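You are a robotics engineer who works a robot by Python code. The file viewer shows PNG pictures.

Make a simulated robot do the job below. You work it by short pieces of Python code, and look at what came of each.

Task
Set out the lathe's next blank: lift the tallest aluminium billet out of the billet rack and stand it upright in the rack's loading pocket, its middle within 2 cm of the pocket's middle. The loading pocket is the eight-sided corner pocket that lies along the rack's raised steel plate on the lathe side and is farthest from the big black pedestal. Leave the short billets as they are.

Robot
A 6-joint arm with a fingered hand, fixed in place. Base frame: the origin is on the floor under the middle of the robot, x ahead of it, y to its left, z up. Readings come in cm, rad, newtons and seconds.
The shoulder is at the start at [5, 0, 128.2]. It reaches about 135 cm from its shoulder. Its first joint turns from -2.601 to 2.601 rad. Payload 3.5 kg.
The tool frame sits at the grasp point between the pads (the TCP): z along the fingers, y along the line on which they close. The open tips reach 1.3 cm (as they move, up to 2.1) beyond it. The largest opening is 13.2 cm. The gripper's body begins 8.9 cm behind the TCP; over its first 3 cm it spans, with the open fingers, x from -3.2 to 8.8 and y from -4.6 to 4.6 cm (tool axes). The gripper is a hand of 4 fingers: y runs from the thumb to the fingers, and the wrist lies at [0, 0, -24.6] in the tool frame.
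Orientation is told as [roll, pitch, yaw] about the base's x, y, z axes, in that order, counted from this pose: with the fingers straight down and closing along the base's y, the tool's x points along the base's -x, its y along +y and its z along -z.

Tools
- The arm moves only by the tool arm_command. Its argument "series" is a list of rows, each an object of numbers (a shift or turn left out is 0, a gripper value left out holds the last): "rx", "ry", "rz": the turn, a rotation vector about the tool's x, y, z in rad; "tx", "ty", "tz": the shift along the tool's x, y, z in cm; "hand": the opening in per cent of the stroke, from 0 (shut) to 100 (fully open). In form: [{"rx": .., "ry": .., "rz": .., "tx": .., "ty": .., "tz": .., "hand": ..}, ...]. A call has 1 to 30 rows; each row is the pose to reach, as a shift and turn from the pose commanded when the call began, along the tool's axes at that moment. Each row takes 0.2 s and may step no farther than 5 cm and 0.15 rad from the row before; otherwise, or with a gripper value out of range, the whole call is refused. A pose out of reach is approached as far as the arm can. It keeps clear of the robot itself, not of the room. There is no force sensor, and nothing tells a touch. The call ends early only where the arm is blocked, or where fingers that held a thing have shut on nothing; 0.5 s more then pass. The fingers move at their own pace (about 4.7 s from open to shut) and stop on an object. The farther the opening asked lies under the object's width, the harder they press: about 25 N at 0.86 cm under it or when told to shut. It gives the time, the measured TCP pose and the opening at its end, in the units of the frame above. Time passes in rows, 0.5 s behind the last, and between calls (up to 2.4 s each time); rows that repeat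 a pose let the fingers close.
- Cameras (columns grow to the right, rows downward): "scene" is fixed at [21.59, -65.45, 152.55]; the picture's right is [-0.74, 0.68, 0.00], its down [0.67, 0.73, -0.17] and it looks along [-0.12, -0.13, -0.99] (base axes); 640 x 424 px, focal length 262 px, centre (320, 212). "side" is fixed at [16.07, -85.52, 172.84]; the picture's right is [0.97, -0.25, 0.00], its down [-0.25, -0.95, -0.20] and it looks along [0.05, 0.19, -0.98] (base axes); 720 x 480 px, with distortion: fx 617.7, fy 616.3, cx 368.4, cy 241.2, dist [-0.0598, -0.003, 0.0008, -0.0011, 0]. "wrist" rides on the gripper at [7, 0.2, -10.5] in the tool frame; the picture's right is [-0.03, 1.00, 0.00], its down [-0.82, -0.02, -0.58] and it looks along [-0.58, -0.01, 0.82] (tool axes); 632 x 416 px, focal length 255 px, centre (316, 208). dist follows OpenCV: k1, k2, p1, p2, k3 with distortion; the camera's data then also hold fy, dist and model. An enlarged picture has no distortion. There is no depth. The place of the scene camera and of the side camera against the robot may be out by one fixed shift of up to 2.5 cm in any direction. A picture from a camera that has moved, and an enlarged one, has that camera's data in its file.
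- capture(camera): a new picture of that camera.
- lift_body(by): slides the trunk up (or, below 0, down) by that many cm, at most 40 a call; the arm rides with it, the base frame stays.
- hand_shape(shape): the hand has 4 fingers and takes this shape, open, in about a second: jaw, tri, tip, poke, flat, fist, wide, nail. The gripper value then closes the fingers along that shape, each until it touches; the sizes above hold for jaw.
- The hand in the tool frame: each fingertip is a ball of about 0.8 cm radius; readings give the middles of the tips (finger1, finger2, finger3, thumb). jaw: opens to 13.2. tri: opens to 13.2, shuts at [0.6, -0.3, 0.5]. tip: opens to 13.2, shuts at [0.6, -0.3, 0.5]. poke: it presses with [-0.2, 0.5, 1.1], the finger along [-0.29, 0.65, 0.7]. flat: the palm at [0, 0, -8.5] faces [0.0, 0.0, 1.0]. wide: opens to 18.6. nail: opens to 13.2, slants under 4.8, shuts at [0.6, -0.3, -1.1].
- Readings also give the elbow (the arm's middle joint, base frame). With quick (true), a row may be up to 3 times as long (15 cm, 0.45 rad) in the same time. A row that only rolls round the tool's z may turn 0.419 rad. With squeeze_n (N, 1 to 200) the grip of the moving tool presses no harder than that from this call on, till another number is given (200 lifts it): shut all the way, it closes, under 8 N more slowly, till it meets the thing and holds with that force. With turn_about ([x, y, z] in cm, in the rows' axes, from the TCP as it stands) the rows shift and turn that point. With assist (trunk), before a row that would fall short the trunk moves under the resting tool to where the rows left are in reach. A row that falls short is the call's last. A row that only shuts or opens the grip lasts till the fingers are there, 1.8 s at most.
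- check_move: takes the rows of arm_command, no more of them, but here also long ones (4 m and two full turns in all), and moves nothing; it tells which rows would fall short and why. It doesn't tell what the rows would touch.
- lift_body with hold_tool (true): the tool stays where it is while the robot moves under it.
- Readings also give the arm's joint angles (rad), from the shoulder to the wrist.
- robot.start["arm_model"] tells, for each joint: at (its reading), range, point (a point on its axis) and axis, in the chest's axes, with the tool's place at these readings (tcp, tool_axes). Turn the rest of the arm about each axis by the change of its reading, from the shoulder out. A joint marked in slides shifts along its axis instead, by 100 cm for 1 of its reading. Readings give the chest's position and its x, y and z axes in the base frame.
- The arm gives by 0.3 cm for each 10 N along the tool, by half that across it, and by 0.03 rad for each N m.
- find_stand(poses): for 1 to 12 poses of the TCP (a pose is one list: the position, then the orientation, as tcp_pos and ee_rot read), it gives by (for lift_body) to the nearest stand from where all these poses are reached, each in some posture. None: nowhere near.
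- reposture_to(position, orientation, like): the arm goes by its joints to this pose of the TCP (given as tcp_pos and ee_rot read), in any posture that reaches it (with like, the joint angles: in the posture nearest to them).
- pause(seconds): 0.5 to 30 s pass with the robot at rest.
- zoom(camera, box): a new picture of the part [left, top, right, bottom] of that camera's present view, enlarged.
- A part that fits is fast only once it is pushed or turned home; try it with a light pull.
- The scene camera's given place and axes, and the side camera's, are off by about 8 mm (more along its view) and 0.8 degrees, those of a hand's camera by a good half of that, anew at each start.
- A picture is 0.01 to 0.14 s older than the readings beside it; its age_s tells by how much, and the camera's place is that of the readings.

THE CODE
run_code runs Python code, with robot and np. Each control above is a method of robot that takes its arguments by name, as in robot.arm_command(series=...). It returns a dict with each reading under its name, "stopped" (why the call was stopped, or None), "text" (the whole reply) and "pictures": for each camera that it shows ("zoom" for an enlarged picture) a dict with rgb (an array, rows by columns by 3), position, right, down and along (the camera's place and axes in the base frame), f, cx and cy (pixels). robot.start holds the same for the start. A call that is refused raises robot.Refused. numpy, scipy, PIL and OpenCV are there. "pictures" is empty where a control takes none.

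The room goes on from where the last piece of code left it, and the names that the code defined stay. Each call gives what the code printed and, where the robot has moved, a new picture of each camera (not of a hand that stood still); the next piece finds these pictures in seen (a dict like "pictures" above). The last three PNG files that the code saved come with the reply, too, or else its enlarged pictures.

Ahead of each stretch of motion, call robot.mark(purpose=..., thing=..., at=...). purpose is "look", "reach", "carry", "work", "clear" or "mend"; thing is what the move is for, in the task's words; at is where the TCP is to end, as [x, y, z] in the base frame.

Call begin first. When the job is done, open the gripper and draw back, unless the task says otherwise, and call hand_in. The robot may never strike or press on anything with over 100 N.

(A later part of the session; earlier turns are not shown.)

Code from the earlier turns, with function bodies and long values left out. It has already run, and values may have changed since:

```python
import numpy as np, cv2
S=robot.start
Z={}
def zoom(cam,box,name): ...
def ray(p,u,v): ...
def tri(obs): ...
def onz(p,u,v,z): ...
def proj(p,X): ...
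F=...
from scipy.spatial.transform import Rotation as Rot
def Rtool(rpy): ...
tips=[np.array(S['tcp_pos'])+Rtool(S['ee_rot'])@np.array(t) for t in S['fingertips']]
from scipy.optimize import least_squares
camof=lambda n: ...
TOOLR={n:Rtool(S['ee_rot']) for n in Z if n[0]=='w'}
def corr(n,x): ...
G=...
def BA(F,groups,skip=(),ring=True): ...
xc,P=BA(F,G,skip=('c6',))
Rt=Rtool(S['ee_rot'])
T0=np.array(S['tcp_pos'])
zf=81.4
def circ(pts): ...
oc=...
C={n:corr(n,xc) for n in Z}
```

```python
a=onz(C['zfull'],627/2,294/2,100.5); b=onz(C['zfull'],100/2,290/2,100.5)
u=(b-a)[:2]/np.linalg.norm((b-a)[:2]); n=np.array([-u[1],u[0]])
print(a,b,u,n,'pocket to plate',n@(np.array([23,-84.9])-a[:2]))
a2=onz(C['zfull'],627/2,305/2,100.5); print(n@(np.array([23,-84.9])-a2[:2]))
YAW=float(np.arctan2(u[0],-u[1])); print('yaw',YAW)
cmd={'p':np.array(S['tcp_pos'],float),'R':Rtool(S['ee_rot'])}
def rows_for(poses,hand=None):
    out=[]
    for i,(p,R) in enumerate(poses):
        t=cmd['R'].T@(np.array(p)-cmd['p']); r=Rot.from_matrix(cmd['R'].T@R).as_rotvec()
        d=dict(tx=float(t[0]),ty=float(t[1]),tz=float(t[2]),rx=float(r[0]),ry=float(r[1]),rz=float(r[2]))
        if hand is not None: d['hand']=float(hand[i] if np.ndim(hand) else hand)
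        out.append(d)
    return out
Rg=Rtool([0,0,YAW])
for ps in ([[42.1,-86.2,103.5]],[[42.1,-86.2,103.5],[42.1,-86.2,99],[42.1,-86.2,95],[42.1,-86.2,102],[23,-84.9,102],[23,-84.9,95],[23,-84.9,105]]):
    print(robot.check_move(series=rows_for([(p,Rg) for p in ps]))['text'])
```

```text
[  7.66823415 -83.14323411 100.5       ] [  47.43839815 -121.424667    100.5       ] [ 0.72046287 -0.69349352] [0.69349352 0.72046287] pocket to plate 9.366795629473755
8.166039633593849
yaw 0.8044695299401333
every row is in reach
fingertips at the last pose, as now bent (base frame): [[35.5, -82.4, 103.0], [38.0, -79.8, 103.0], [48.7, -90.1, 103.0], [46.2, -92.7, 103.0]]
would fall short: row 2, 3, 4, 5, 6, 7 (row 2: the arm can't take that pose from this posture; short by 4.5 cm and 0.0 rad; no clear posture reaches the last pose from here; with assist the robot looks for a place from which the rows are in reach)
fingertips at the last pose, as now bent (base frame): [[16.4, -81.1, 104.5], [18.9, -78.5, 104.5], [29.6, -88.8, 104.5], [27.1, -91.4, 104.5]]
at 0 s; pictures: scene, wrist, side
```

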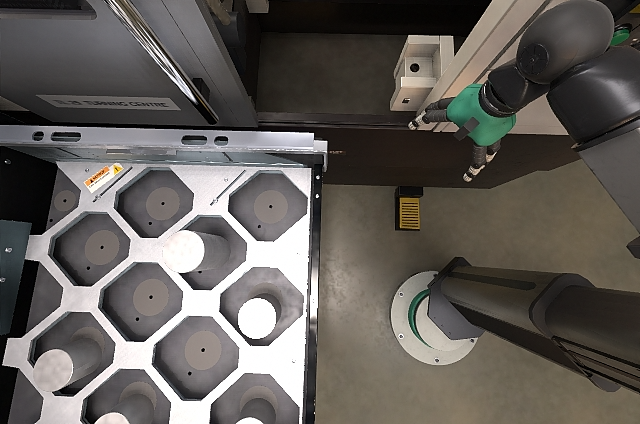

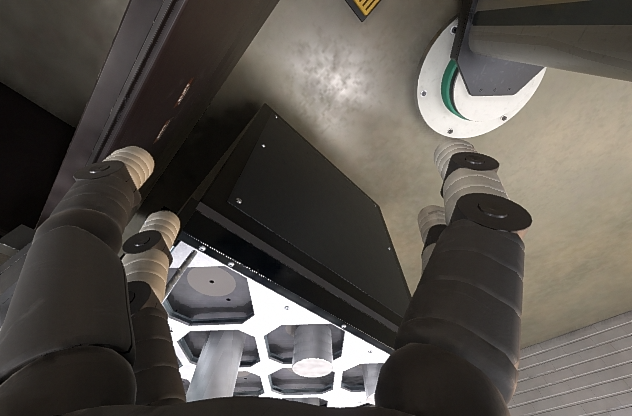

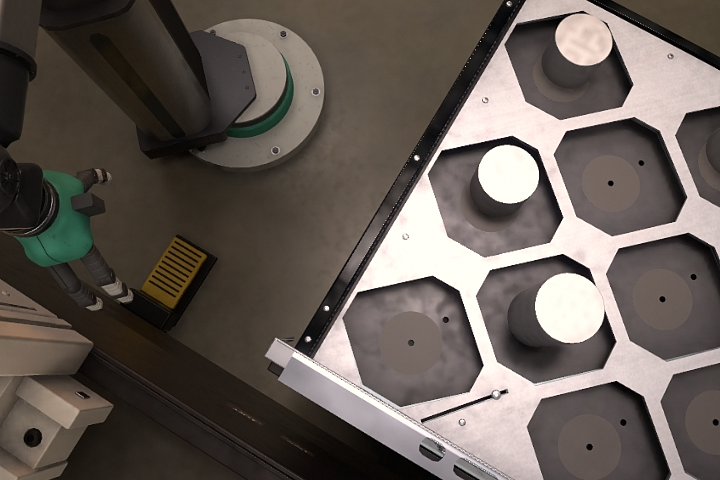

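```python
un=lambda X:(round(float(u@X[:2]),1),round(float(n@X[:2]),1),round(float(X[2]),1))
print('pocket',un(np.array([23,-84.9,0])),'billet',un(np.array([42.1,-86.2,0])),'start',un(T0),'plate',un(a))
print('lathe foot',un(onz(C['zfull'],340,185,0)),un(onz(C['zfull'],480,188,0)))
for z in (85,90,95,100,105,110): print(z,'handle bottom',un(onz(C['zfull'],214,122,z)),'door bottom',un(onz(C['zfull'],257,127,z)))
print('tray corner',un(tri([(C['zfull'],780/2,220/2),(C['sfull'],227/2,812/2)])[0]), tri([(C['zfull'],812/2,202/2),(C['sfull'],164/2,790/2)]))
print('panel corner',tri([(C['zfull'],868/2,264/2),(C['sfull'],187/2,690/2)]))
zoom('scene',[90,0,340,165],'z7');
```

```text
pocket (75.4, -45.2, 0.0) billet (90.1, -32.9, 0.0) start (37.0, -54.0, 103.6) plate (63.2, -54.6, 100.5)
lathe foot (50.7, -73.3, 0.0) (-32.4, -72.3, 0.0)
85 handle bottom (91.2, -68.2, 85.0) door bottom (79.3, -66.8, 85.0)
90 handle bottom (89.0, -65.5, 90.0) door bottom (78.0, -64.3, 90.0)
95 handle bottom (86.8, -62.9, 95.0) door bottom (76.6, -61.7, 95.0)
100 handle bottom (84.6, -60.3, 100.0) door bottom (75.3, -59.2, 100.0)
105 handle bottom (82.3, -57.6, 105.0) door bottom (74.0, -56.6, 105.0)
110 handle bottom (80.1, -55.0, 110.0) door bottom (72.6, -54.1, 110.0)
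tray corner (41.2, -75.4, 79.3) (array([-24.59, -80.5 ,  84.63]), [0.03, 0.03])
panel corner (array([-26.9 , -70.91,  76.56]), [2.34, 2.34])
z7 {'position': array([ 21.59, -65.45, 152.55]), 'right': array([-0.7363,  0.6766,  0.    ]), 'down': array([ 0.6668,  0.7256, -0.1701]), 'along': array([-0.1151, -0.1252, -0.9854]), 'f': 671.6, 'cx': 588.8, 'cy': 542.7, 'age_s': 0.075, 'rgb': (424, 640, 3)}
at 0 s; pictures: z7.png
```

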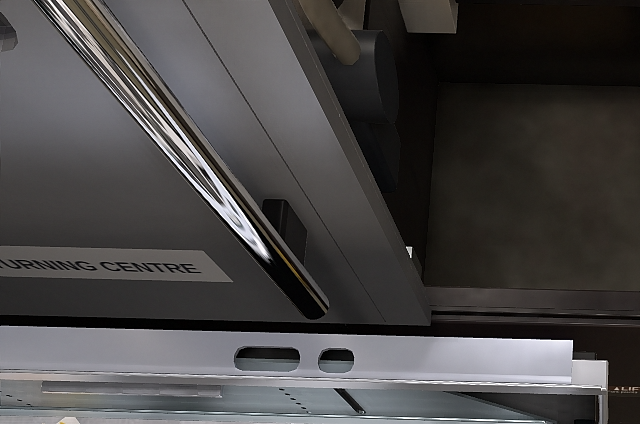

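```python
def show(r):
    for k in ('stopped','time','tcp_pos','ee_rot','gripper_width','fingertips','joint angles','trunk travel left (down, up)'): print(k,r.get(k))
goal=np.array([42.1,-86.2,103.56]); N=20
ss=lambda t:t*t*(3-2*t)
s=ss(np.arange(1,N+1)/N)
poses=[(cmd['p']+(goal-cmd['p'])*k,Rtool([0,0,YAW*k])) for k in s]
rows=rows_for(poses,100-15*s)
chk=robot.check_move(series=rows)['text']; print(chk)
if chk.startswith('every row'):
    robot.mark(purpose='reach',thing='tallest aluminium billet',at=[42.1,-86.2,95.0])
    r=robot.arm_command(series=rows); show(r); cmd={'p':goal.copy(),'R':Rg}
```

```text
every row is in reach
fingertips at the last pose, as now bent (base frame): [[35.5, -82.4, 103.0], [38.0, -79.8, 103.0], [48.7, -90.1, 103.0], [46.2, -92.7, 103.0]]
stopped None
time 4.5
tcp_pos [42.14, -86.25, 103.53]
ee_rot [-0.001, -0.001, 0.805]
gripper_width 11.01
fingertips [[1.79, 6.35, 0.48], [-1.76, 6.48, 0.51], [-1.8, -6.4, 0.46], [1.77, -6.42, 0.48]]
joint angles [1.164, 0.0, 0.23, 0.23, 0.002, -1.571, 2.744]
trunk travel left (down, up) [-94.7, 2.3]
at 4 s; pictures: scene, wrist, side
```

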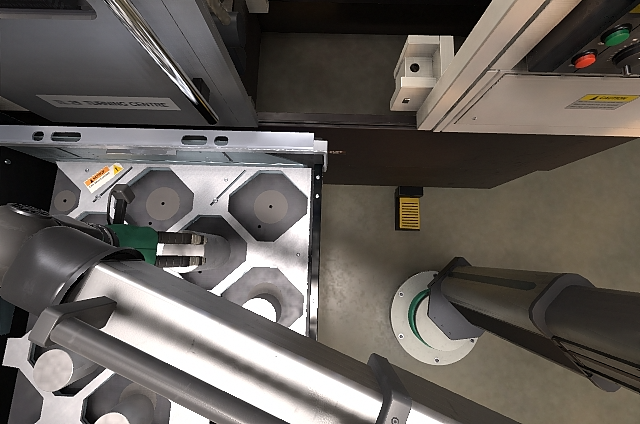

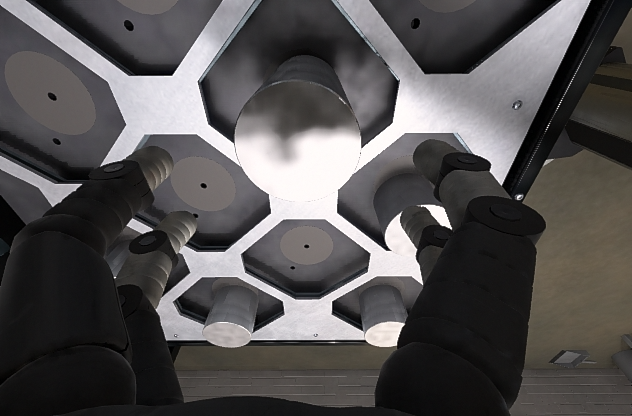

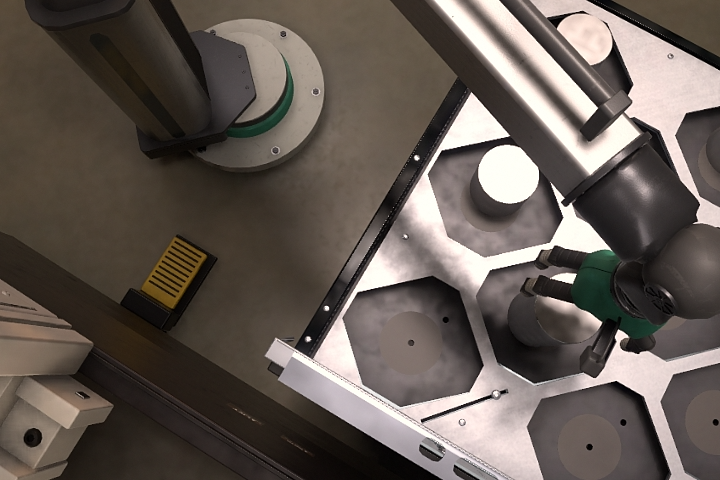

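```python
r1=r
for nm,box in [('w3',[190,40,420,220]),('w4',[330,0,632,220]),('w5',[150,160,430,360])]:
    zoom('wrist',box,nm); TOOLR[nm]=Rtool(r['ee_rot'])
```

```text
w3 {'position': array([ 37.22, -91.04, 114.06]), 'right': array([-7.025e-01,  7.117e-01,  2.000e-04]), 'down': array([0.5802, 0.5725, 0.5793]), 'along': array([ 0.4121,  0.4071, -0.8151]), 'f': 590.1, 'cx': 341.4, 'cy': 388.3, 'age_s': 0.09, 'rgb': (416, 632, 3)}
w4 {'position': array([ 37.22, -91.04, 114.06]), 'right': array([-7.025e-01,  7.117e-01,  2.000e-04]), 'down': array([0.5802, 0.5725, 0.5793]), 'along': array([ 0.4121,  0.4071, -0.8151]), 'f': 482.8, 'cx': 34.5, 'cy': 393.3, 'age_s': 0.09, 'rgb': (416, 632, 3)}
w5 {'position': array([ 37.22, -91.04, 114.06]), 'right': array([-7.025e-01,  7.117e-01,  2.000e-04]), 'down': array([0.5802, 0.5725, 0.5793]), 'along': array([ 0.4121,  0.4071, -0.8151]), 'f': 531.1, 'cx': 370.1, 'cy': 99.8, 'age_s': 0.09, 'rgb': (416, 632, 3)}
at 4 s; pictures: w3.png, w4.png, w5.png
```

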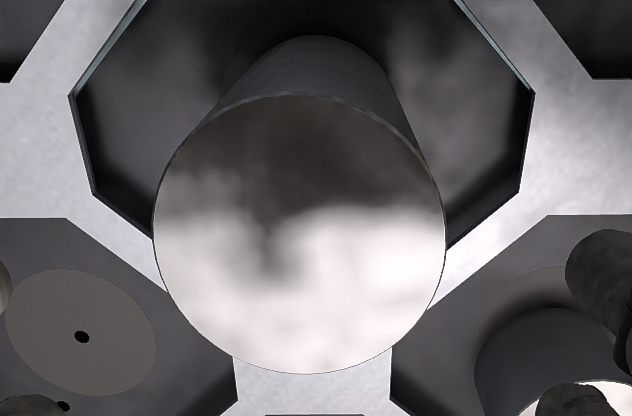

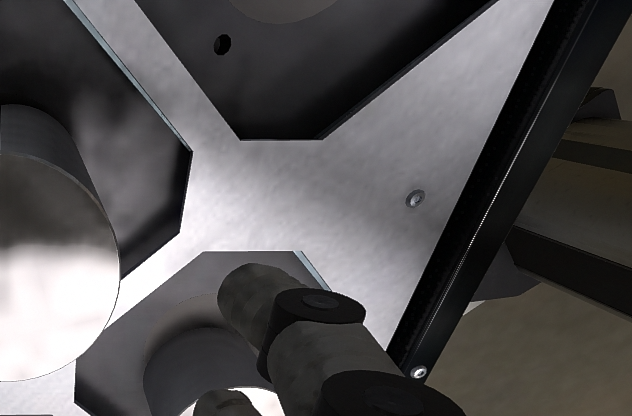

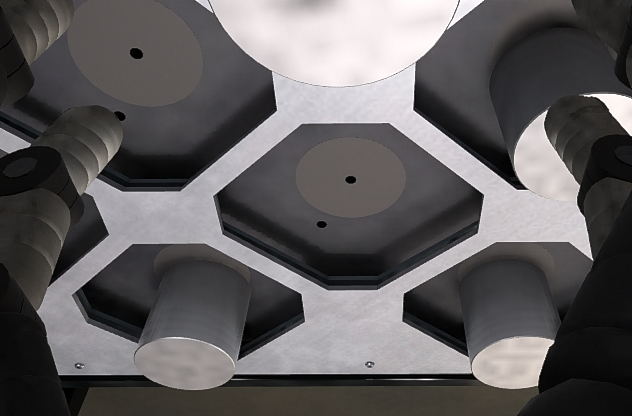

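```python
zoom('scene',[140,215,240,285],'z8');
zoom('side',[500,230,680,370],'s5');
```

```text
z8 {'position': array([ 21.59, -65.45, 152.55]), 'right': array([-0.7363,  0.6766,  0.    ]), 'down': array([ 0.6668,  0.7256, -0.1701]), 'along': array([-0.1151, -0.1252, -0.9854]), 'f': 1589.2, 'cx': 1107.4, 'cy': -18.2, 'age_s': 0.076, 'rgb': (424, 640, 3)}
s5 {'position': array([ 16.07, -85.52, 172.84]), 'right': array([ 0.967 , -0.2547,  0.    ]), 'down': array([-0.2498, -0.9483, -0.1959]), 'along': array([ 0.0499,  0.1894, -0.9806]), 'f': 2082.5, 'cx': -398.9, 'cy': 38.8, 'age_s': 0.091, 'rgb': (482, 720, 3)}
at 4 s; pictures: z8.png, s5.png
```

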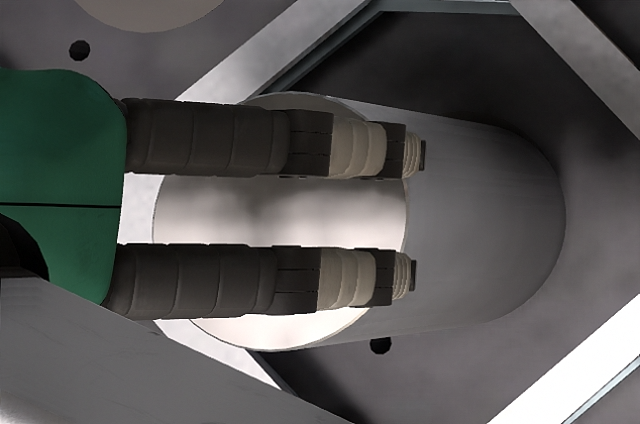

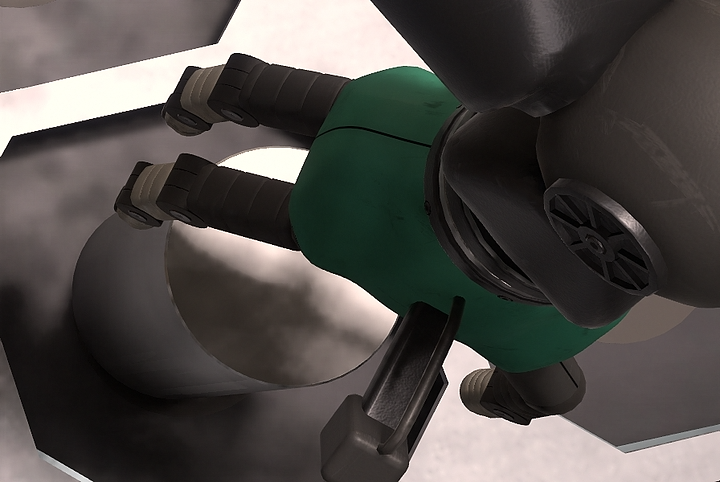

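```python
F['hole2'].append(('w4',222,44.5)); F['screwA'].append(('w4',415.5,198.5)); F['edge2'].append(('w4',419,372.5))
F['c1'].append(('w4',321.5,139.5)); F['c2'].append(('w4',240.5,140.5))
F['hole3'].append(('w5',350.5,180)); F['hole4'].append(('w5',321.5,224.5))
F['hole5']=[('z3',302,170),('w3',82,337),('w5',136,53.5)]
F['screwD']=[('s2',588.5,108),('w5',369.5,364.5)]
G[2].append('hole5');G[3].append('screwD')
xc,P=BA(F,G,skip=('c6',))
C={n_:corr(n_,xc) for n_ in Z}
rim=[(152,235),(300,92),(446,238),(305,374),(200,124),(395,128),(233,356),(391,346),(167,292),(427,310)]
for z in (96.5,97,97.5): print(z,circ([onz(C['w3'],a_,b_,z) for a_,b_ in rim]),circ([onz(C['s1'],a_,b_,z) for a_,b_ in [(511,160),(591,79),(678.5,165),(598,247)]]))
zf=P['hole'][2]
print('base',circ([onz(C['w3'],a_,b_,zf) for a_,b_ in [(320,34),(280,44),(360,47),(385,75),(258,65)]]))
T1=np.array(r1['tcp_pos']);R1=Rtool(r1['ee_rot'])
for nm,a_ in [('j2',(182,216)),('j3',(137,217))]:
    o,d=ray(C['s5'],*a_); o=R1.T@(o-T1); d=R1.T@d; print(nm,(o+d*(2.6-o[0])/d[0]).round(2))
Z['w6']=seen['wrist'];TOOLR['w6']=R1;C['w6']=corr('w6',xc)
for nm,a_,b_ in [('j2',(182,216),(505,214)),('j3',(137,217),(467,160))]:
    X,e=tri([(C['s5'],*a_),(C['w6'],*b_)]); print(nm,(R1.T@(X-T1)).round(2),e)
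for t in r1['fingertips']: print(proj(C['w6'],T1+R1@t).round(1))
```

```text
resid c5 z2 [-2.2  0.2]
cost 17.732066680022264 
cams [ 1.810e-01 -6.280e-01  4.630e-01 -2.500e-01  2.020e-01 -5.030e-01
  4.000e-03 -1.500e-02 -1.000e-02  3.100e-01 -3.970e-01  8.690e-01
  1.000e-03  4.000e-03  4.000e-03 -3.200e-02  1.047e+00 -8.400e-02
 -1.000e-03 -3.000e-03 -3.000e-03]
hole [ 23.12 -84.98  81.29] [0.2  0.22 0.29]
hole2 [ 29.05 -83.01  81.28] [0.19 0.21 0.29]
screwA [ 26.11 -69.93  85.32] [0.16 0.18 0.28]
screwB [ 43.73 -52.22  85.32] [0.15 0.15 0.3 ]
edge1 [ 12.42 -77.41  86.59] [0.18 0.21 0.28]
edge2 [ 30.76 -59.    86.56] [0.13 0.15 0.28]
slotscrew [ 32.51 -95.08  85.39] [0.23 0.25 0.46]
screwC [ 26.88 -97.51  85.33] [0.22 0.25 0.3 ]
tall [ 42.45 -86.21  97.04] [0.22 0.21 0.38]
short1 [ 42.57 -65.48  89.07] [0.18 0.17 0.3 ]
hole3 [ 60.25 -69.01  81.31] [0.2  0.19 0.3 ]
b0 [  5.16 -20.9    5.03] [0.18 0.19 0.83]
b1 [20.71 -6.07  5.04] [0.21 0.25 0.83]
b2 [15.56 14.82  5.03] [0.2  0.29 0.83]
b3 [-5.15 20.92  5.04] [0.23 0.31 0.83]
p0 [ 2.24 -4.89 15.48] [0.18 0.29 0.82]
p1 [ 2.25  0.11 15.49] [0.18 0.31 0.82]
p2 [ 2.25  5.04 15.48] [0.18 0.33 0.82]
f2 [ -8.96 -57.28 103.07] [0.19 0.21 0.26]
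f3 [ -8.98 -72.02 103.02] [0.2  0.22 0.26]
hole4 [ 66.18 -67.02  81.3 ] [0.21 0.19 0.3 ]
c1 [ 28.47 -76.56  85.22] [0.17 0.19 0.28]
c2 [ 31.58 -79.64  85.28] [0.18 0.2  0.28]
c3 [ 32.01 -90.72  85.21] [0.21 0.23 0.29]
c4 [ 29.01 -93.87  85.18] [0.22 0.24 0.3 ]
c5 [ 18.91 -93.64  85.19] [0.22 0.24 0.3 ]
c7 [ 14.24 -79.2   85.2 ] [0.18 0.21 0.3 ]
c8 [ 17.27 -76.09  85.09] [0.18 0.2  0.3 ]
hole5 [ 62.03 -88.46  81.3 ] [0.24 0.21 0.31]
screwD [ 74.93 -52.14  85.36] [0.22 0.21 0.3 ]
96.5 (array([ 42.62, -86.02]), np.float64(9.23)) (array([ 42.65, -86.16]), np.float64(8.88))
97 (array([ 42.45, -86.14]), np.float64(8.96)) (array([ 42.48, -86.17]), np.float64(8.82))
97.5 (array([ 42.27, -86.26]), np.float64(8.7)) (array([ 42.32, -86.17]), np.float64(8.77))
base (array([ 41.96, -86.43]), np.float64(7.96))
j2 [ 2.6   6.08 -4.91]
j3 [ 2.6   6.77 -1.64]
j2 [ 2.68  6.15 -5.26] [0.0, 0.0]
j3 [ 2.64  6.8  -1.87] [0.01, 0.01]
[427.2 155.3]
[414.5 215.5]
[180.7 221.2]
[155.5 161.7]
at 4 s; pictures: none, as the robot has not moved
```

```python
robot.mark(purpose='reach',thing='tallest aluminium billet',at=[42.38,-86.2,94.3])
r=robot.lift_body(by=-9.2); show(r); cmd['p'][2]-=9.2
if r['stopped'] is None and abs(r['tcp_pos'][2]-94.33)<0.3:
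    g=np.array([42.35,-86.17,cmd['p'][2]])
    r=robot.arm_command(series=rows_for([(g,Rg),(g,Rg)],[80,0])); cmd['p']=g; show(r); print(r['text'])
```

```text
stopped None
time 6.0
tcp_pos [42.28, -86.25, 94.44]
ee_rot [-0.003, -0.001, 0.805]
gripper_width 11.01
fingertips [[1.79, 6.35, 0.48], [-1.76, 6.48, 0.51], [-1.8, -6.4, 0.46], [1.77, -6.42, 0.48]]
joint angles [1.164, 0.0, 0.229, 0.229, 0.002, -1.571, 2.744]
trunk travel left (down, up) [-85.5, 11.5]
stopped None
time 8.4
tcp_pos [42.48, -86.22, 94.2]
ee_rot [-0.002, -0.002, 0.8]
gripper_width 7.47
fingertips [[1.78, 4.47, 0.5], [-1.85, 4.43, 0.47], [-1.88, -4.65, 0.51], [1.84, -4.63, 0.53]]
joint angles [1.162, 0.0, 0.229, 0.229, 0.002, -1.571, 2.749]
trunk travel left (down, up) [-85.5, 11.5]
time: 8.4
tcp_pos: [42.48, -86.22, 94.2]
ee_rot: [-0.002, -0.002, 0.8]
gripper_width: 7.47
shape: jaw
fingertips: [[1.78, 4.47, 0.5], [-1.85, 4.43, 0.47], [-1.88, -4.65, 0.51], [1.84, -4.63, 0.53]]
joint angles: [1.162, 0.0, 0.229, 0.229, 0.002, -1.571, 2.749]
elbow: [38.27, -76.93, 119.26]
joints allow a turn about the tool's z of: [0.175, -5.76]
trunk travel left (down, up): [-85.5, 11.5]
chest position: [0.04, 0.03, 119.0]
chest axes: [[1.0, 0.0, -0.0004], [0.0, 1.0, 0.0007], [0.0004, -0.0007, 1.0]]
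at 8 s; pictures: scene, wrist, side
```

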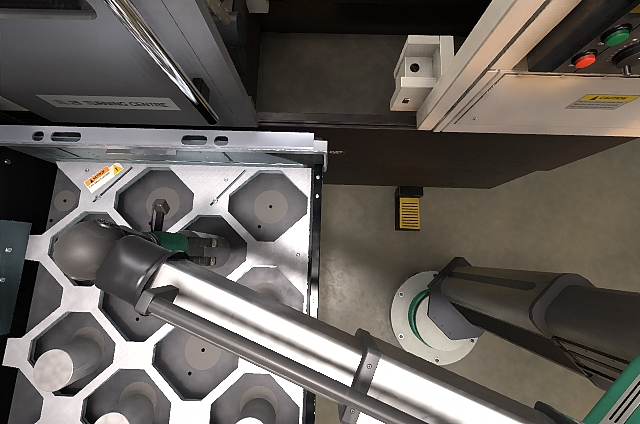

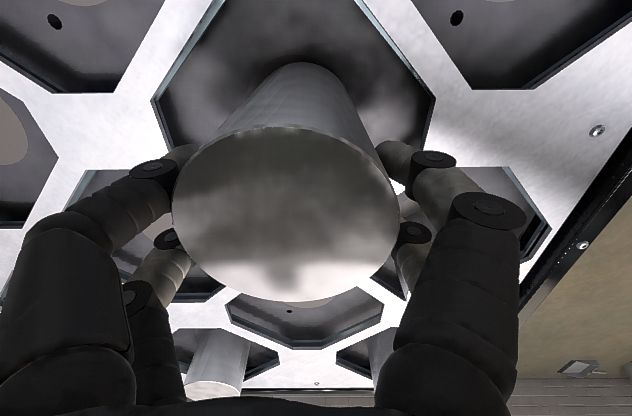

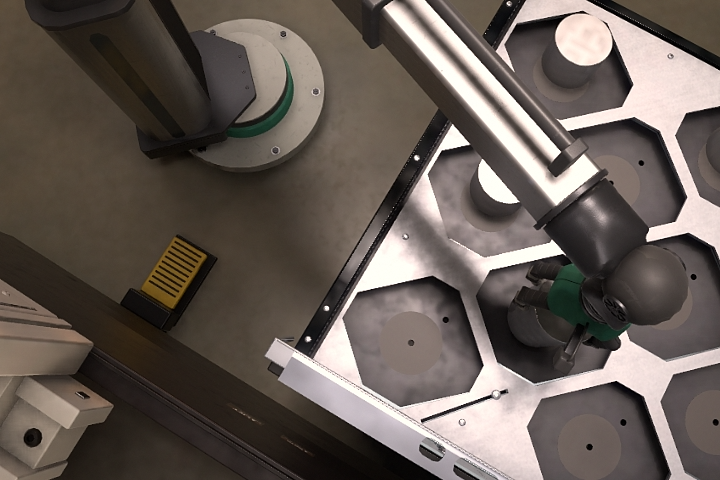

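```python
r2=r
zoom('wrist',[140,90,440,320],'w7'); TOOLR['w7']=Rtool(r2['ee_rot'])
robot.mark(purpose='carry',thing='tallest aluminium billet',at=[23.15,-85.0,94.3])
r=robot.lift_body(by=7.5); show(r); cmd['p'][2]+=7.5; r3=r
zoom('wrist',[140,90,440,320],'w8'); TOOLR['w8']=Rtool(r3['ee_rot'])
```

```text
w7 {'position': array([ 37.52, -90.95, 104.78]), 'right': array([-0.7006,  0.7136,  0.0018]), 'down': array([0.5824, 0.5702, 0.5793]), 'along': array([ 0.4123,  0.407 , -0.8151]), 'f': 461.8, 'cx': 363.0, 'cy': 213.4, 'age_s': 0.099, 'rgb': (416, 632, 3)}
stopped None
time 10.1
tcp_pos [42.37, -86.42, 102.35]
ee_rot [0.003, -0.001, 0.805]
gripper_width 7.47
fingertips [[1.78, 4.47, 0.5], [-1.85, 4.43, 0.47], [-1.88, -4.65, 0.51], [2.01, -4.61, 0.5]]
joint angles [1.161, 0.0, 0.23, 0.23, 0.002, -1.571, 2.747]
trunk travel left (down, up) [-93.0, 4.0]
w8 {'position': array([ 37.59, -91.22, 112.86]), 'right': array([-0.7017,  0.7125,  0.0014]), 'down': array([0.5809, 0.5709, 0.5802]), 'along': array([ 0.4125,  0.4078, -0.8146]), 'f': 461.8, 'cx': 363.0, 'cy': 213.4, 'age_s': 0.079, 'rgb': (416, 632, 3)}
at 10 s; pictures: scene, wrist, side, w7.png, w8.png
```

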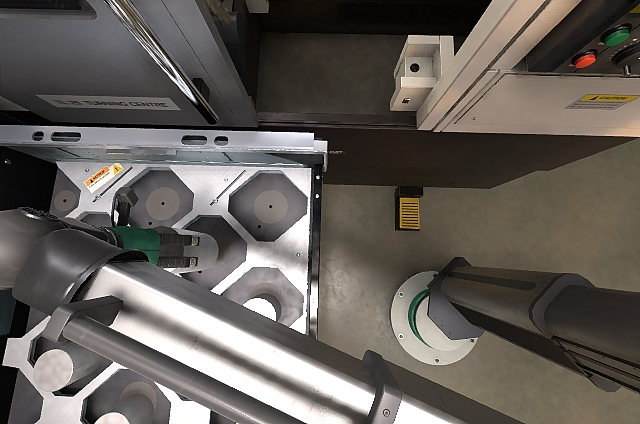

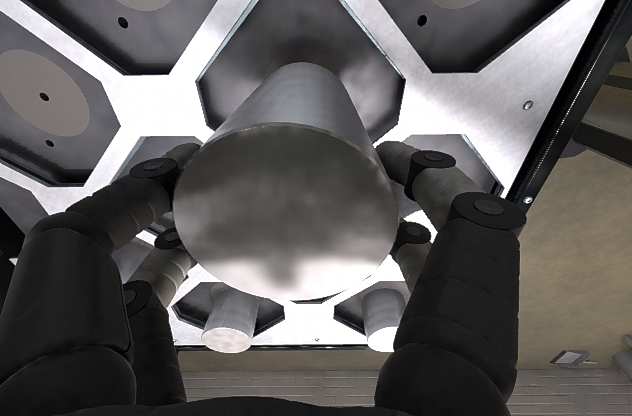

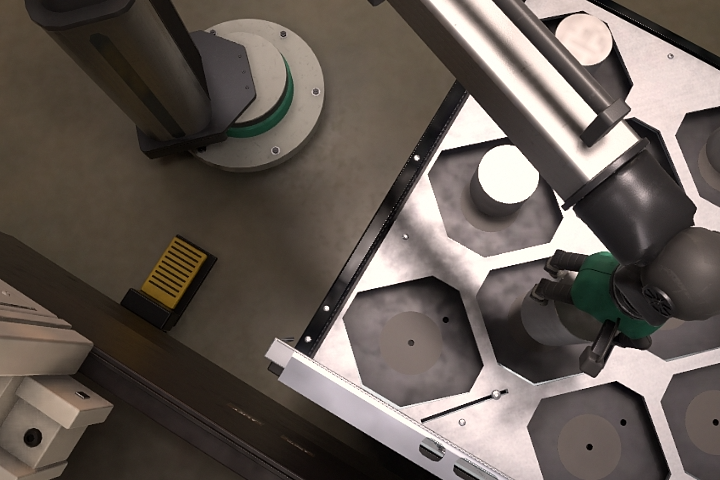

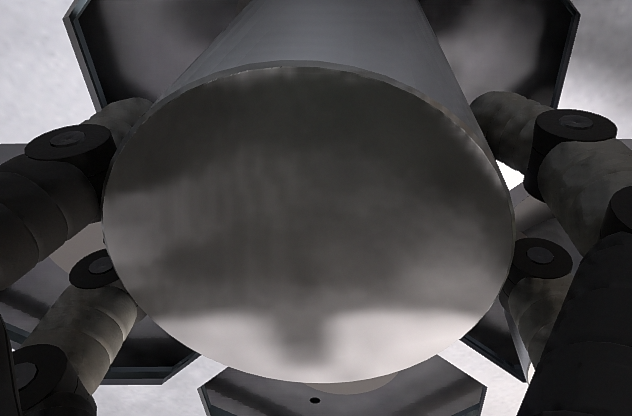

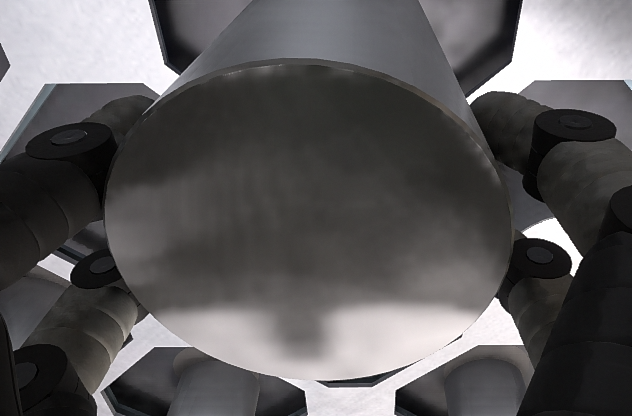

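```python
goal=np.array([23.1,-84.95,cmd['p'][2]]); N=10; s=ss(np.arange(1,N+1)/N)
rows=rows_for([(cmd['p']+(goal-cmd['p'])*k,Rg) for k in s])
chk=robot.check_move(series=rows)['text']; print(chk)
if chk.startswith('every row'):
    robot.mark(purpose='carry',thing='tallest aluminium billet',at=[23.1,-84.95,94.3])
    r=robot.arm_command(series=rows); show(r); cmd['p']=goal.copy(); r4=r
    zoom('wrist',[140,90,440,320],'w9'); TOOLR['w9']=Rtool(r4['ee_rot'])
    zoom('wrist',[150,0,460,200],'w10'); TOOLR['w10']=Rtool(r4['ee_rot'])
    zoom('side',[320,240,620,440],'s6');
```

```text
every row is in reach
fingertips at the last pose, as now bent (base frame): [[18.7, -83.1, 101.3], [21.2, -80.6, 101.3], [27.7, -86.8, 101.3], [25.1, -89.6, 101.3]]
stopped None
time 12.8
tcp_pos [23.1, -85.06, 102.38]
ee_rot [0.003, -0.003, 0.805]
gripper_width 7.47
fingertips [[1.78, 4.47, 0.5], [-1.85, 4.43, 0.47], [-1.88, -4.65, 0.51], [2.01, -4.61, 0.5]]
joint angles [1.361, 0.0, 0.194, 0.194, 0.002, -1.571, 2.548]
trunk travel left (down, up) [-93.0, 4.0]
w9 {'position': array([ 18.22, -89.97, 112.93]), 'right': array([-0.7028,  0.7114, -0.0009]), 'down': array([0.5793, 0.573 , 0.5797]), 'along': array([ 0.4129,  0.4068, -0.8148]), 'f': 461.8, 'cx': 363.0, 'cy': 213.4, 'age_s': 0.09, 'rgb': (416, 632, 3)}
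w10 {'position': array([ 18.22, -89.97, 112.93]), 'right': array([-0.7028,  0.7114, -0.0009]), 'down': array([0.5793, 0.573 , 0.5797]), 'along': array([ 0.4129,  0.4068, -0.8148]), 'f': 520.5, 'cx': 338.4, 'cy': 424.1, 'age_s': 0.09, 'rgb': (416, 632, 3)}
s6 {'position': array([ 16.07, -85.52, 172.84]), 'right': array([ 0.967 , -0.2547,  0.    ]), 'down': array([-0.2498, -0.9483, -0.1959]), 'along': array([ 0.0499,  0.1894, -0.9806]), 'f': 1459.0, 'cx': 114.7, 'cy': 3.2, 'age_s': 0.091, 'rgb': (482, 720, 3)}
at 13 s; pictures: scene, wrist, side, w9.png, w10.png, s6.png
```

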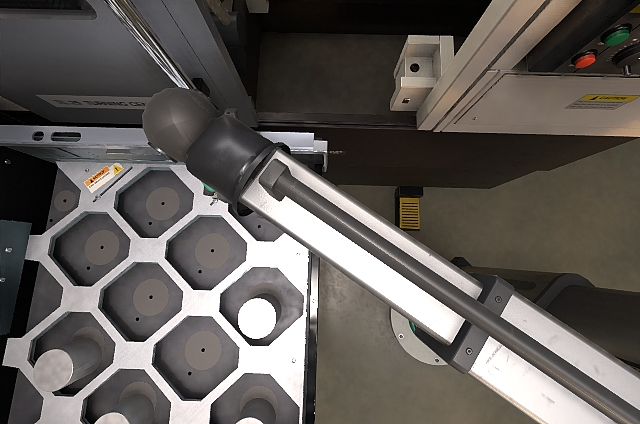

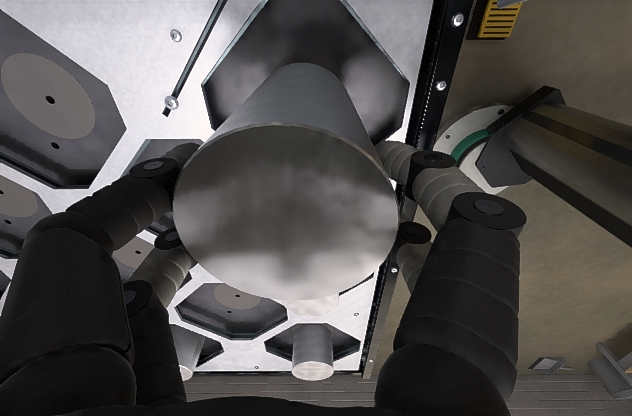

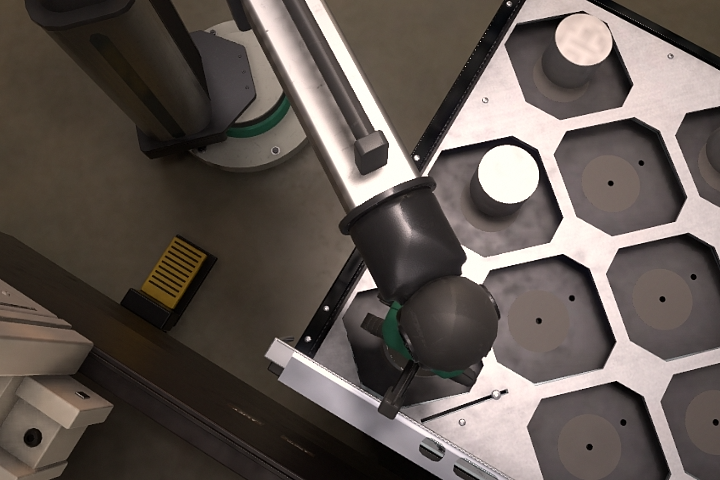

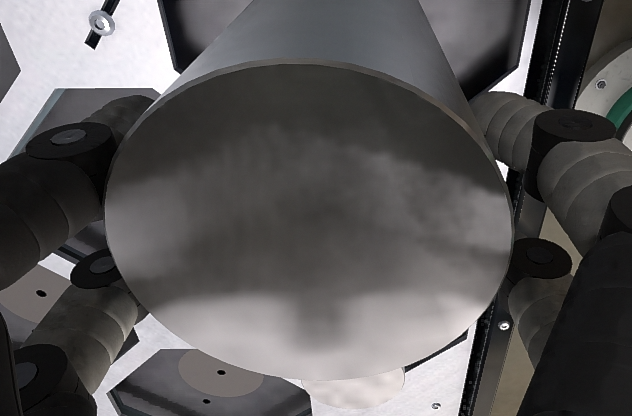

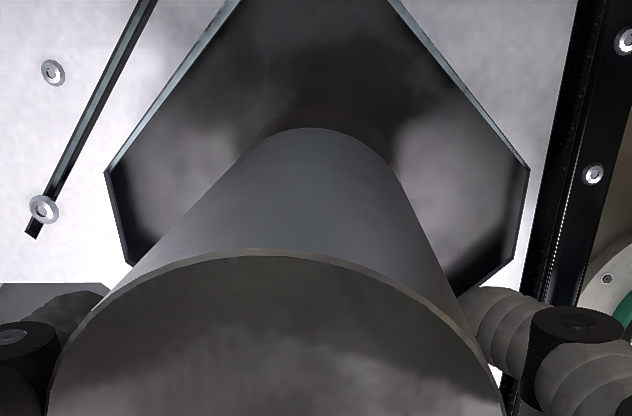

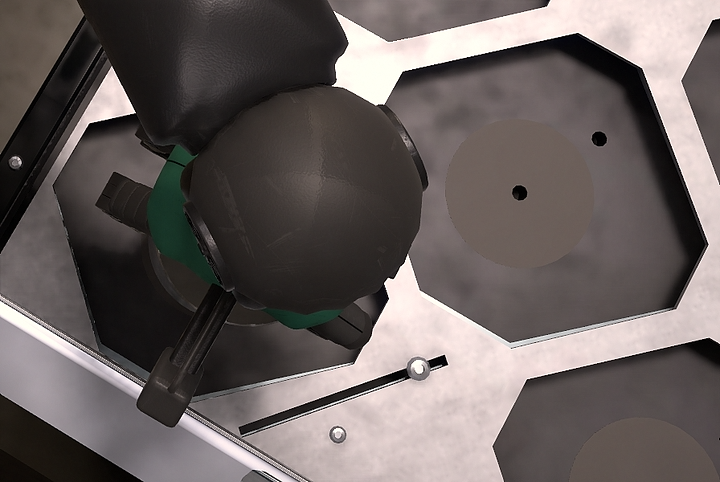

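```python
C={n_:corr(n_,xc) for n_ in Z}
ob={'slotscrew':(44,209),'screwC':(53,72),'edge1':(594.5,174),'c4':(104,172),'c3':(126,262),'c7':(530,169),'c8':(515,259)}
def rs(d):
    p=dict(C['w10']);p['position']=p['position']+d
    return np.concatenate([proj(p,P[k])-v for k,v in ob.items()])
s_=least_squares(rs,np.zeros(3),loss='soft_l1');print('camera shift against reading',s_.x.round(2),s_.fun.round(1))
print('plate top',tri([(C['zfull'],627/2,265/2),(C['sfull'],557/2,759/2)]),tri([(C['zfull'],627/2,302/2),(C['sfull'],590/2,702/2)]))
for nm,rr,pts in [('w7',r2,[(102,215),(290,61),(515,235),(320,383)]),('w8',r3,[(104,210),(290,58),(512,230),(320,380)]),('w9',r4,[(104,210),(290,59),(512,230),(320,380)])]:
    for dz in (2.8,3.0,3.2): print(nm,dz,circ([onz(C[nm],a_,b_,rr['tcp_pos'][2]+dz) for a_,b_ in pts]))
print(r4['text'])
```

```text
camera shift against reading [ 0.02  0.11 -0.05] [ 0.1 -0.1  0.1 -0.2  0.3  0.4 -0.9  0.7  0.5 -0.6  0.7  0.5 -1.2 -0.9]
plate top (array([  5.62, -85.56, 100.52]), [0.05, 0.05]) (array([  8.19, -82.8 ,  99.73]), [0.02, 0.02])
w7 2.8 (array([ 42.57, -86.09]), np.float64(9.06))
w7 3.0 (array([ 42.42, -86.19]), np.float64(8.83))
w7 3.2 (array([ 42.27, -86.3 ]), np.float64(8.6))
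w8 2.8 (array([ 42.53, -86.45]), np.float64(8.88))
w8 3.0 (array([ 42.39, -86.55]), np.float64(8.65))
w8 3.2 (array([ 42.24, -86.66]), np.float64(8.42))
w9 2.8 (array([ 23.2 , -85.18]), np.float64(8.92))
w9 3.0 (array([ 23.06, -85.29]), np.float64(8.69))
w9 3.2 (array([ 22.91, -85.39]), np.float64(8.46))
time: 12.8
tcp_pos: [23.1, -85.06, 102.38]
ee_rot: [0.003, -0.003, 0.805]
gripper_width: 7.47
shape: jaw
fingertips: [[1.78, 4.47, 0.5], [-1.85, 4.43, 0.47], [-1.88, -4.65, 0.51], [2.01, -4.61, 0.5]]
joint angles: [1.361, 0.0, 0.194, 0.194, 0.002, -1.571, 2.548]
elbow: [21.05, -75.11, 127.33]
joints allow a turn about the tool's z of: [0.349, -5.411]
trunk travel left (down, up): [-93.0, 4.0]
chest position: [-0.03, -0.21, 127.07]
chest axes: [[1.0, 0.0, -0.0006], [0.0, 1.0, 0.0021], [0.0006, -0.0021, 1.0]]
at 13 s; pictures: none, as the robot has not moved
```

```python
robot.mark(purpose='carry',thing='tallest aluminium billet',at=[23.1,-85.0,94.25])
r=robot.lift_body(by=-8.1); show(r); cmd['p'][2]-=8.1; r5=r; print(r['chest position'])
zoom('wrist',[140,90,440,320],'w11'); TOOLR['w11']=Rtool(r5['ee_rot'])
zoom('wrist',[150,0,460,200],'w12'); TOOLR['w12']=Rtool(r5['ee_rot'])
```

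```text
stopped None
time 14.7
tcp_pos [23.09, -85.06, 94.43]
ee_rot [0.0, -0.001, 0.807]
gripper_width 7.49
fingertips [[1.78, 4.47, 0.5], [-1.85, 4.43, 0.47], [-1.88, -4.65, 0.51], [2.01, -4.61, 0.5]]
joint angles [1.361, 0.0, 0.194, 0.194, 0.002, -1.569, 2.548]
trunk travel left (down, up) [-84.9, 12.1]
[0.13, -0.26, 119.22]
w11 {'position': array([ 18.24, -89.89, 104.89]), 'right': array([-0.7028,  0.7114, -0.0025]), 'down': array([0.5788, 0.5738, 0.5794]), 'along': array([ 0.4136,  0.4058, -0.815 ]), 'f': 461.8, 'cx': 363.0, 'cy': 213.4, 'age_s': 0.098, 'rgb': (416, 632, 3)}
w12 {'position': array([ 18.24, -89.89, 104.89]), 'right': array([-0.7028,  0.7114, -0.0025]), 'down': array([0.5788, 0.5738, 0.5794]), 'along': array([ 0.4136,  0.4058, -0.815 ]), 'f': 520.5, 'cx': 338.4, 'cy': 424.1, 'age_s': 0.098, 'rgb': (416, 632, 3)}
at 15 s; pictures: scene, wrist, side, w11.png, w12.png
```

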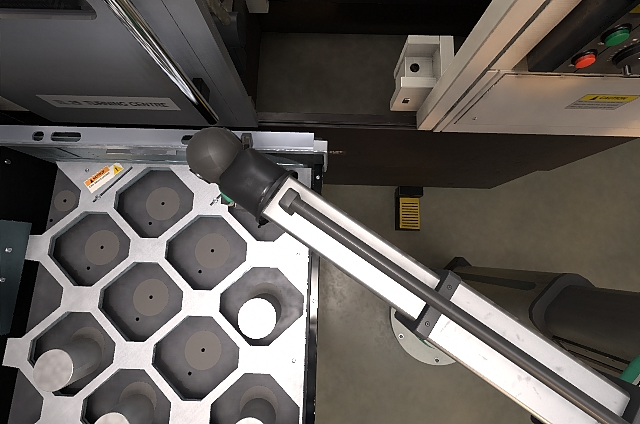

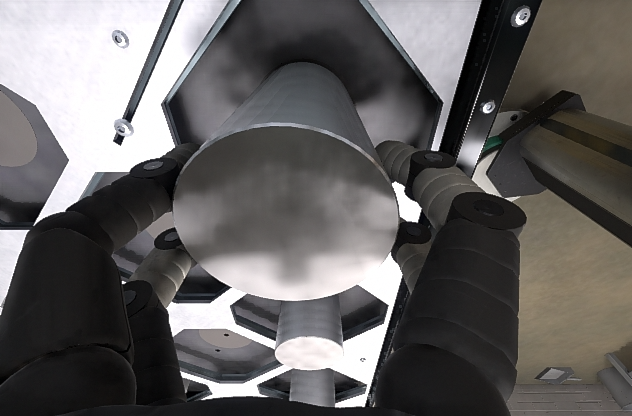

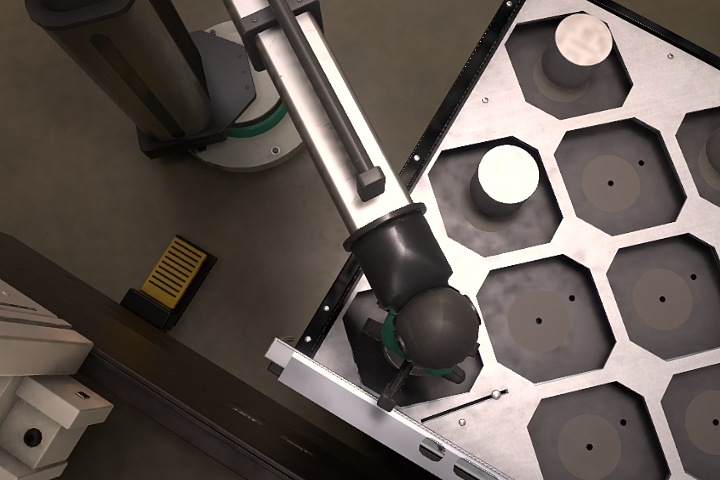

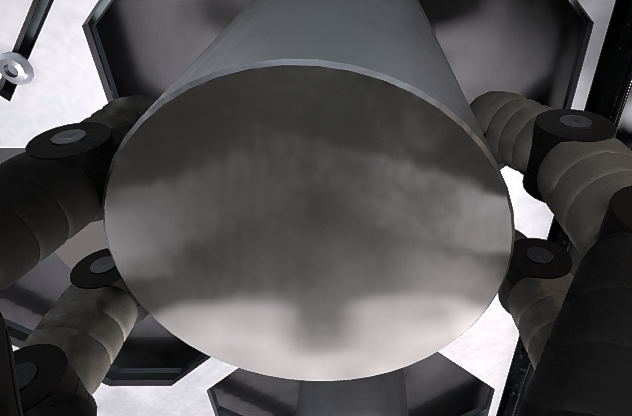

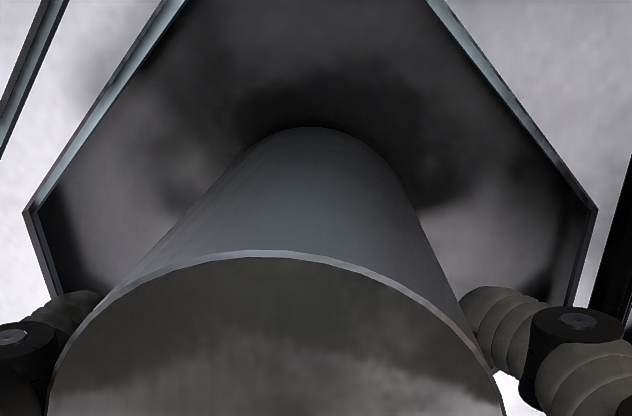

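```python
robot.mark(purpose='clear',thing='tallest aluminium billet',at=[23.1,-85.0,104.5])
r=robot.arm_command(series=[dict(hand=100)]); show(r)
if r['gripper_width']>10.3:
    r=robot.lift_body(by=10.5); show(r); cmd['p'][2]+=10.5; r6=r
    zoom('wrist',[190,40,420,220],'w13'); TOOLR['w13']=Rtool(r6['ee_rot'])
```

```text
stopped None
time 16.2
tcp_pos [23.29, -84.88, 93.77]
ee_rot [0.0, -0.001, 0.807]
gripper_width 13.06
fingertips [[1.82, 7.43, 0.52], [-1.82, 7.43, 0.47], [-1.86, -7.39, 0.47], [1.89, -7.34, 0.47]]
joint angles [1.36, 0.0, 0.194, 0.194, 0.002, -1.571, 2.548]
trunk travel left (down, up) [-84.9, 12.1]
stopped None
time 17.8
tcp_pos [23.18, -84.88, 104.38]
ee_rot [0.0, -0.001, 0.807]
gripper_width 13.06
fingertips [[1.82, 7.43, 0.52], [-1.82, 7.43, 0.47], [-1.86, -7.39, 0.47], [1.89, -7.34, 0.47]]
joint angles [1.361, 0.0, 0.194, 0.194, 0.002, -1.571, 2.548]
trunk travel left (down, up) [-95.4, 1.6]
w13 {'position': array([ 18.15, -89.67, 114.87]), 'right': array([-0.7021,  0.7121, -0.0008]), 'down': array([0.5799, 0.5725, 0.5797]), 'along': array([ 0.4133,  0.4066, -0.8148]), 'f': 590.1, 'cx': 341.4, 'cy': 388.3, 'age_s': 0.097, 'rgb': (416, 632, 3)}
at 18 s; pictures: scene, wrist, side, w13.png
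```

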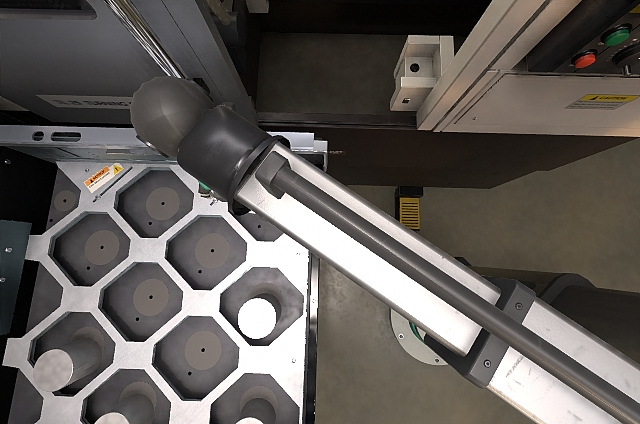

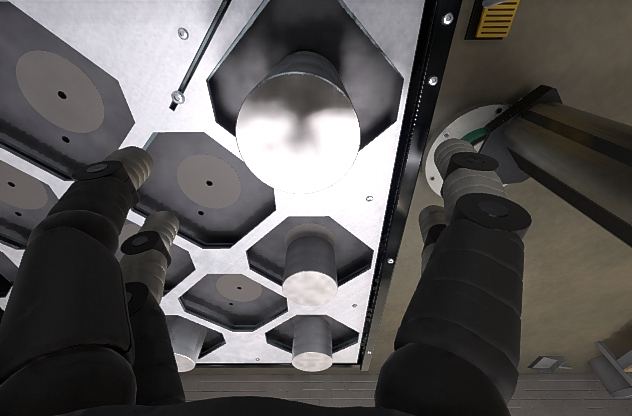

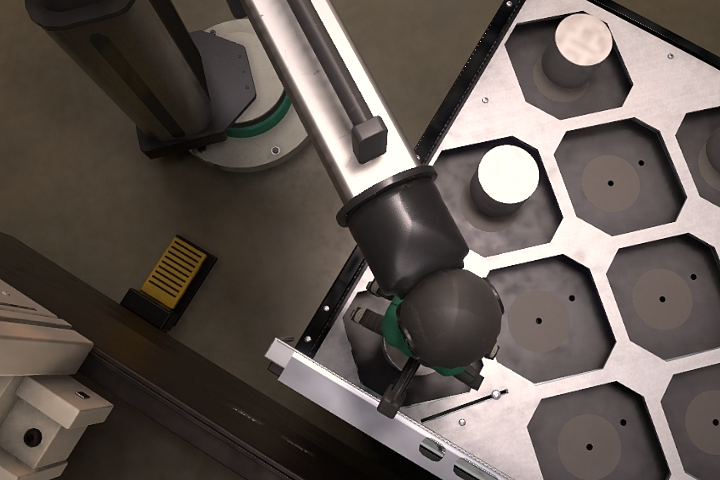

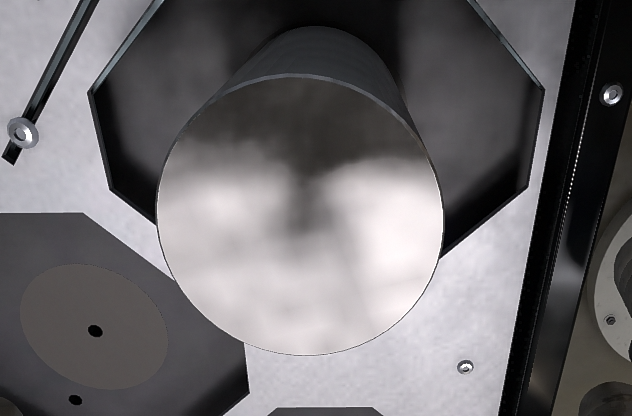

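```python
Cw=corr('w13',xc)
print('top',circ([onz(Cw,a_,b_,97.25) for a_,b_ in [(156,210),(300,73),(444,218),(303,355),(176,282),(244,342),(440,257)]]),'pocket',P['hole'].round(2))
goal=np.array([18.4,-63.0,cmd['p'][2]]); N=8; s=ss(np.arange(1,N+1)/N)
rows=rows_for([(cmd['p']+(goal-cmd['p'])*k,Rg) for k in s])
chk=robot.check_move(series=rows)['text']; print(chk)
if chk.startswith('every row'):
    robot.mark(purpose='clear',thing='tallest aluminium billet',at=[float(x) for x in goal])
    r=robot.arm_command(series=rows); show(r); cmd['p']=goal.copy()
    zoom('side',[320,240,620,440],'s7');
```

```text
top (array([ 23.12, -85.04]), np.float64(8.89)) pocket [ 23.12 -84.98  81.29]
every row is in reach
fingertips at the last pose, as now bent (base frame): [[11.8, -59.1, 103.7], [14.3, -56.6, 103.7], [25.0, -66.8, 103.7], [22.4, -69.5, 103.7]]
stopped None
time 19.9
tcp_pos [18.33, -63.04, 104.2]
ee_rot [0.0, -0.001, 0.807]
gripper_width 13.06
fingertips [[1.82, 7.43, 0.52], [-1.82, 7.43, 0.47], [-1.86, -7.39, 0.47], [1.89, -7.34, 0.47]]
joint angles [1.363, 0.0, 0.082, 0.082, 0.002, -1.571, 2.546]
trunk travel left (down, up) [-95.4, 1.6]
s7 {'position': array([ 16.07, -85.52, 172.84]), 'right': array([ 0.967 , -0.2547,  0.    ]), 'down': array([-0.2498, -0.9483, -0.1959]), 'along': array([ 0.0499,  0.1894, -0.9806]), 'f': 1459.0, 'cx': 114.7, 'cy': 3.2, 'age_s': 0.096, 'rgb': (482, 720, 3)}
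at 20 s; pictures: scene, wrist, side, s7.png
```

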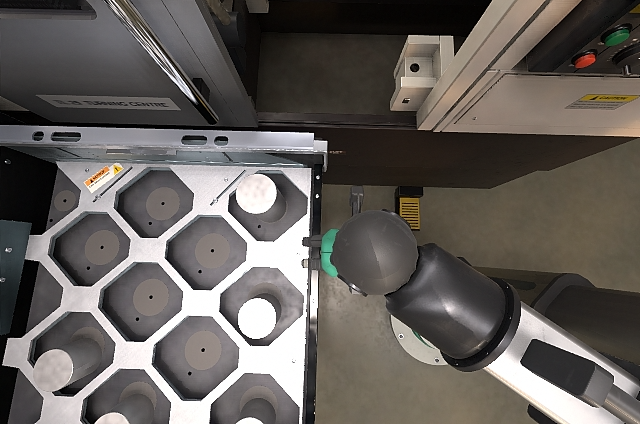

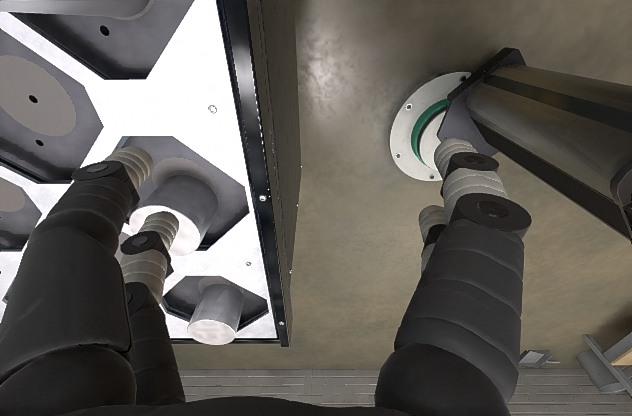

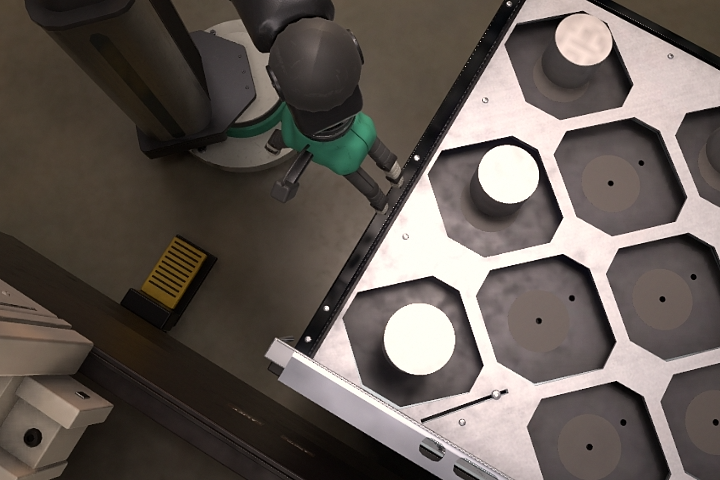

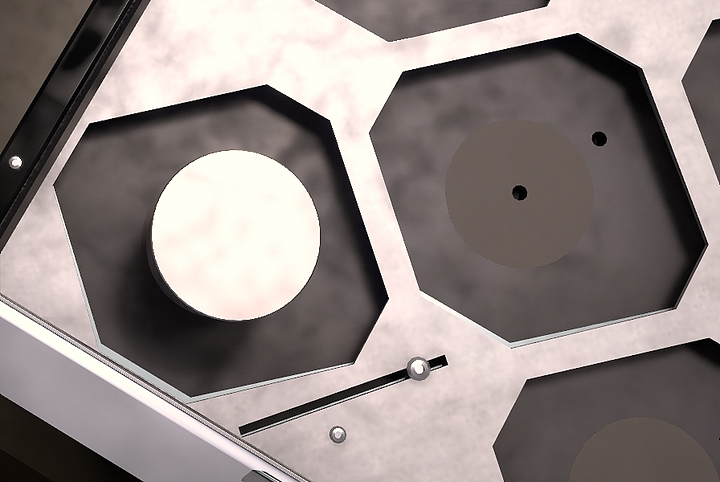

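```python
X,e=tri([(corr('s7',xc),236,235),(corr('zfull',xc),256,193.5)]); print(X,e,'off middle',np.linalg.norm(X[:2]-P['hole'][:2]).round(2))
```

```text
[ 23.16 -85.1   97.11] [0.0, 0.0] off middle 0.12
at 20 s; pictures: none, as the robot has not moved
```

Request:
hand_in()

```text
Handed in.
```

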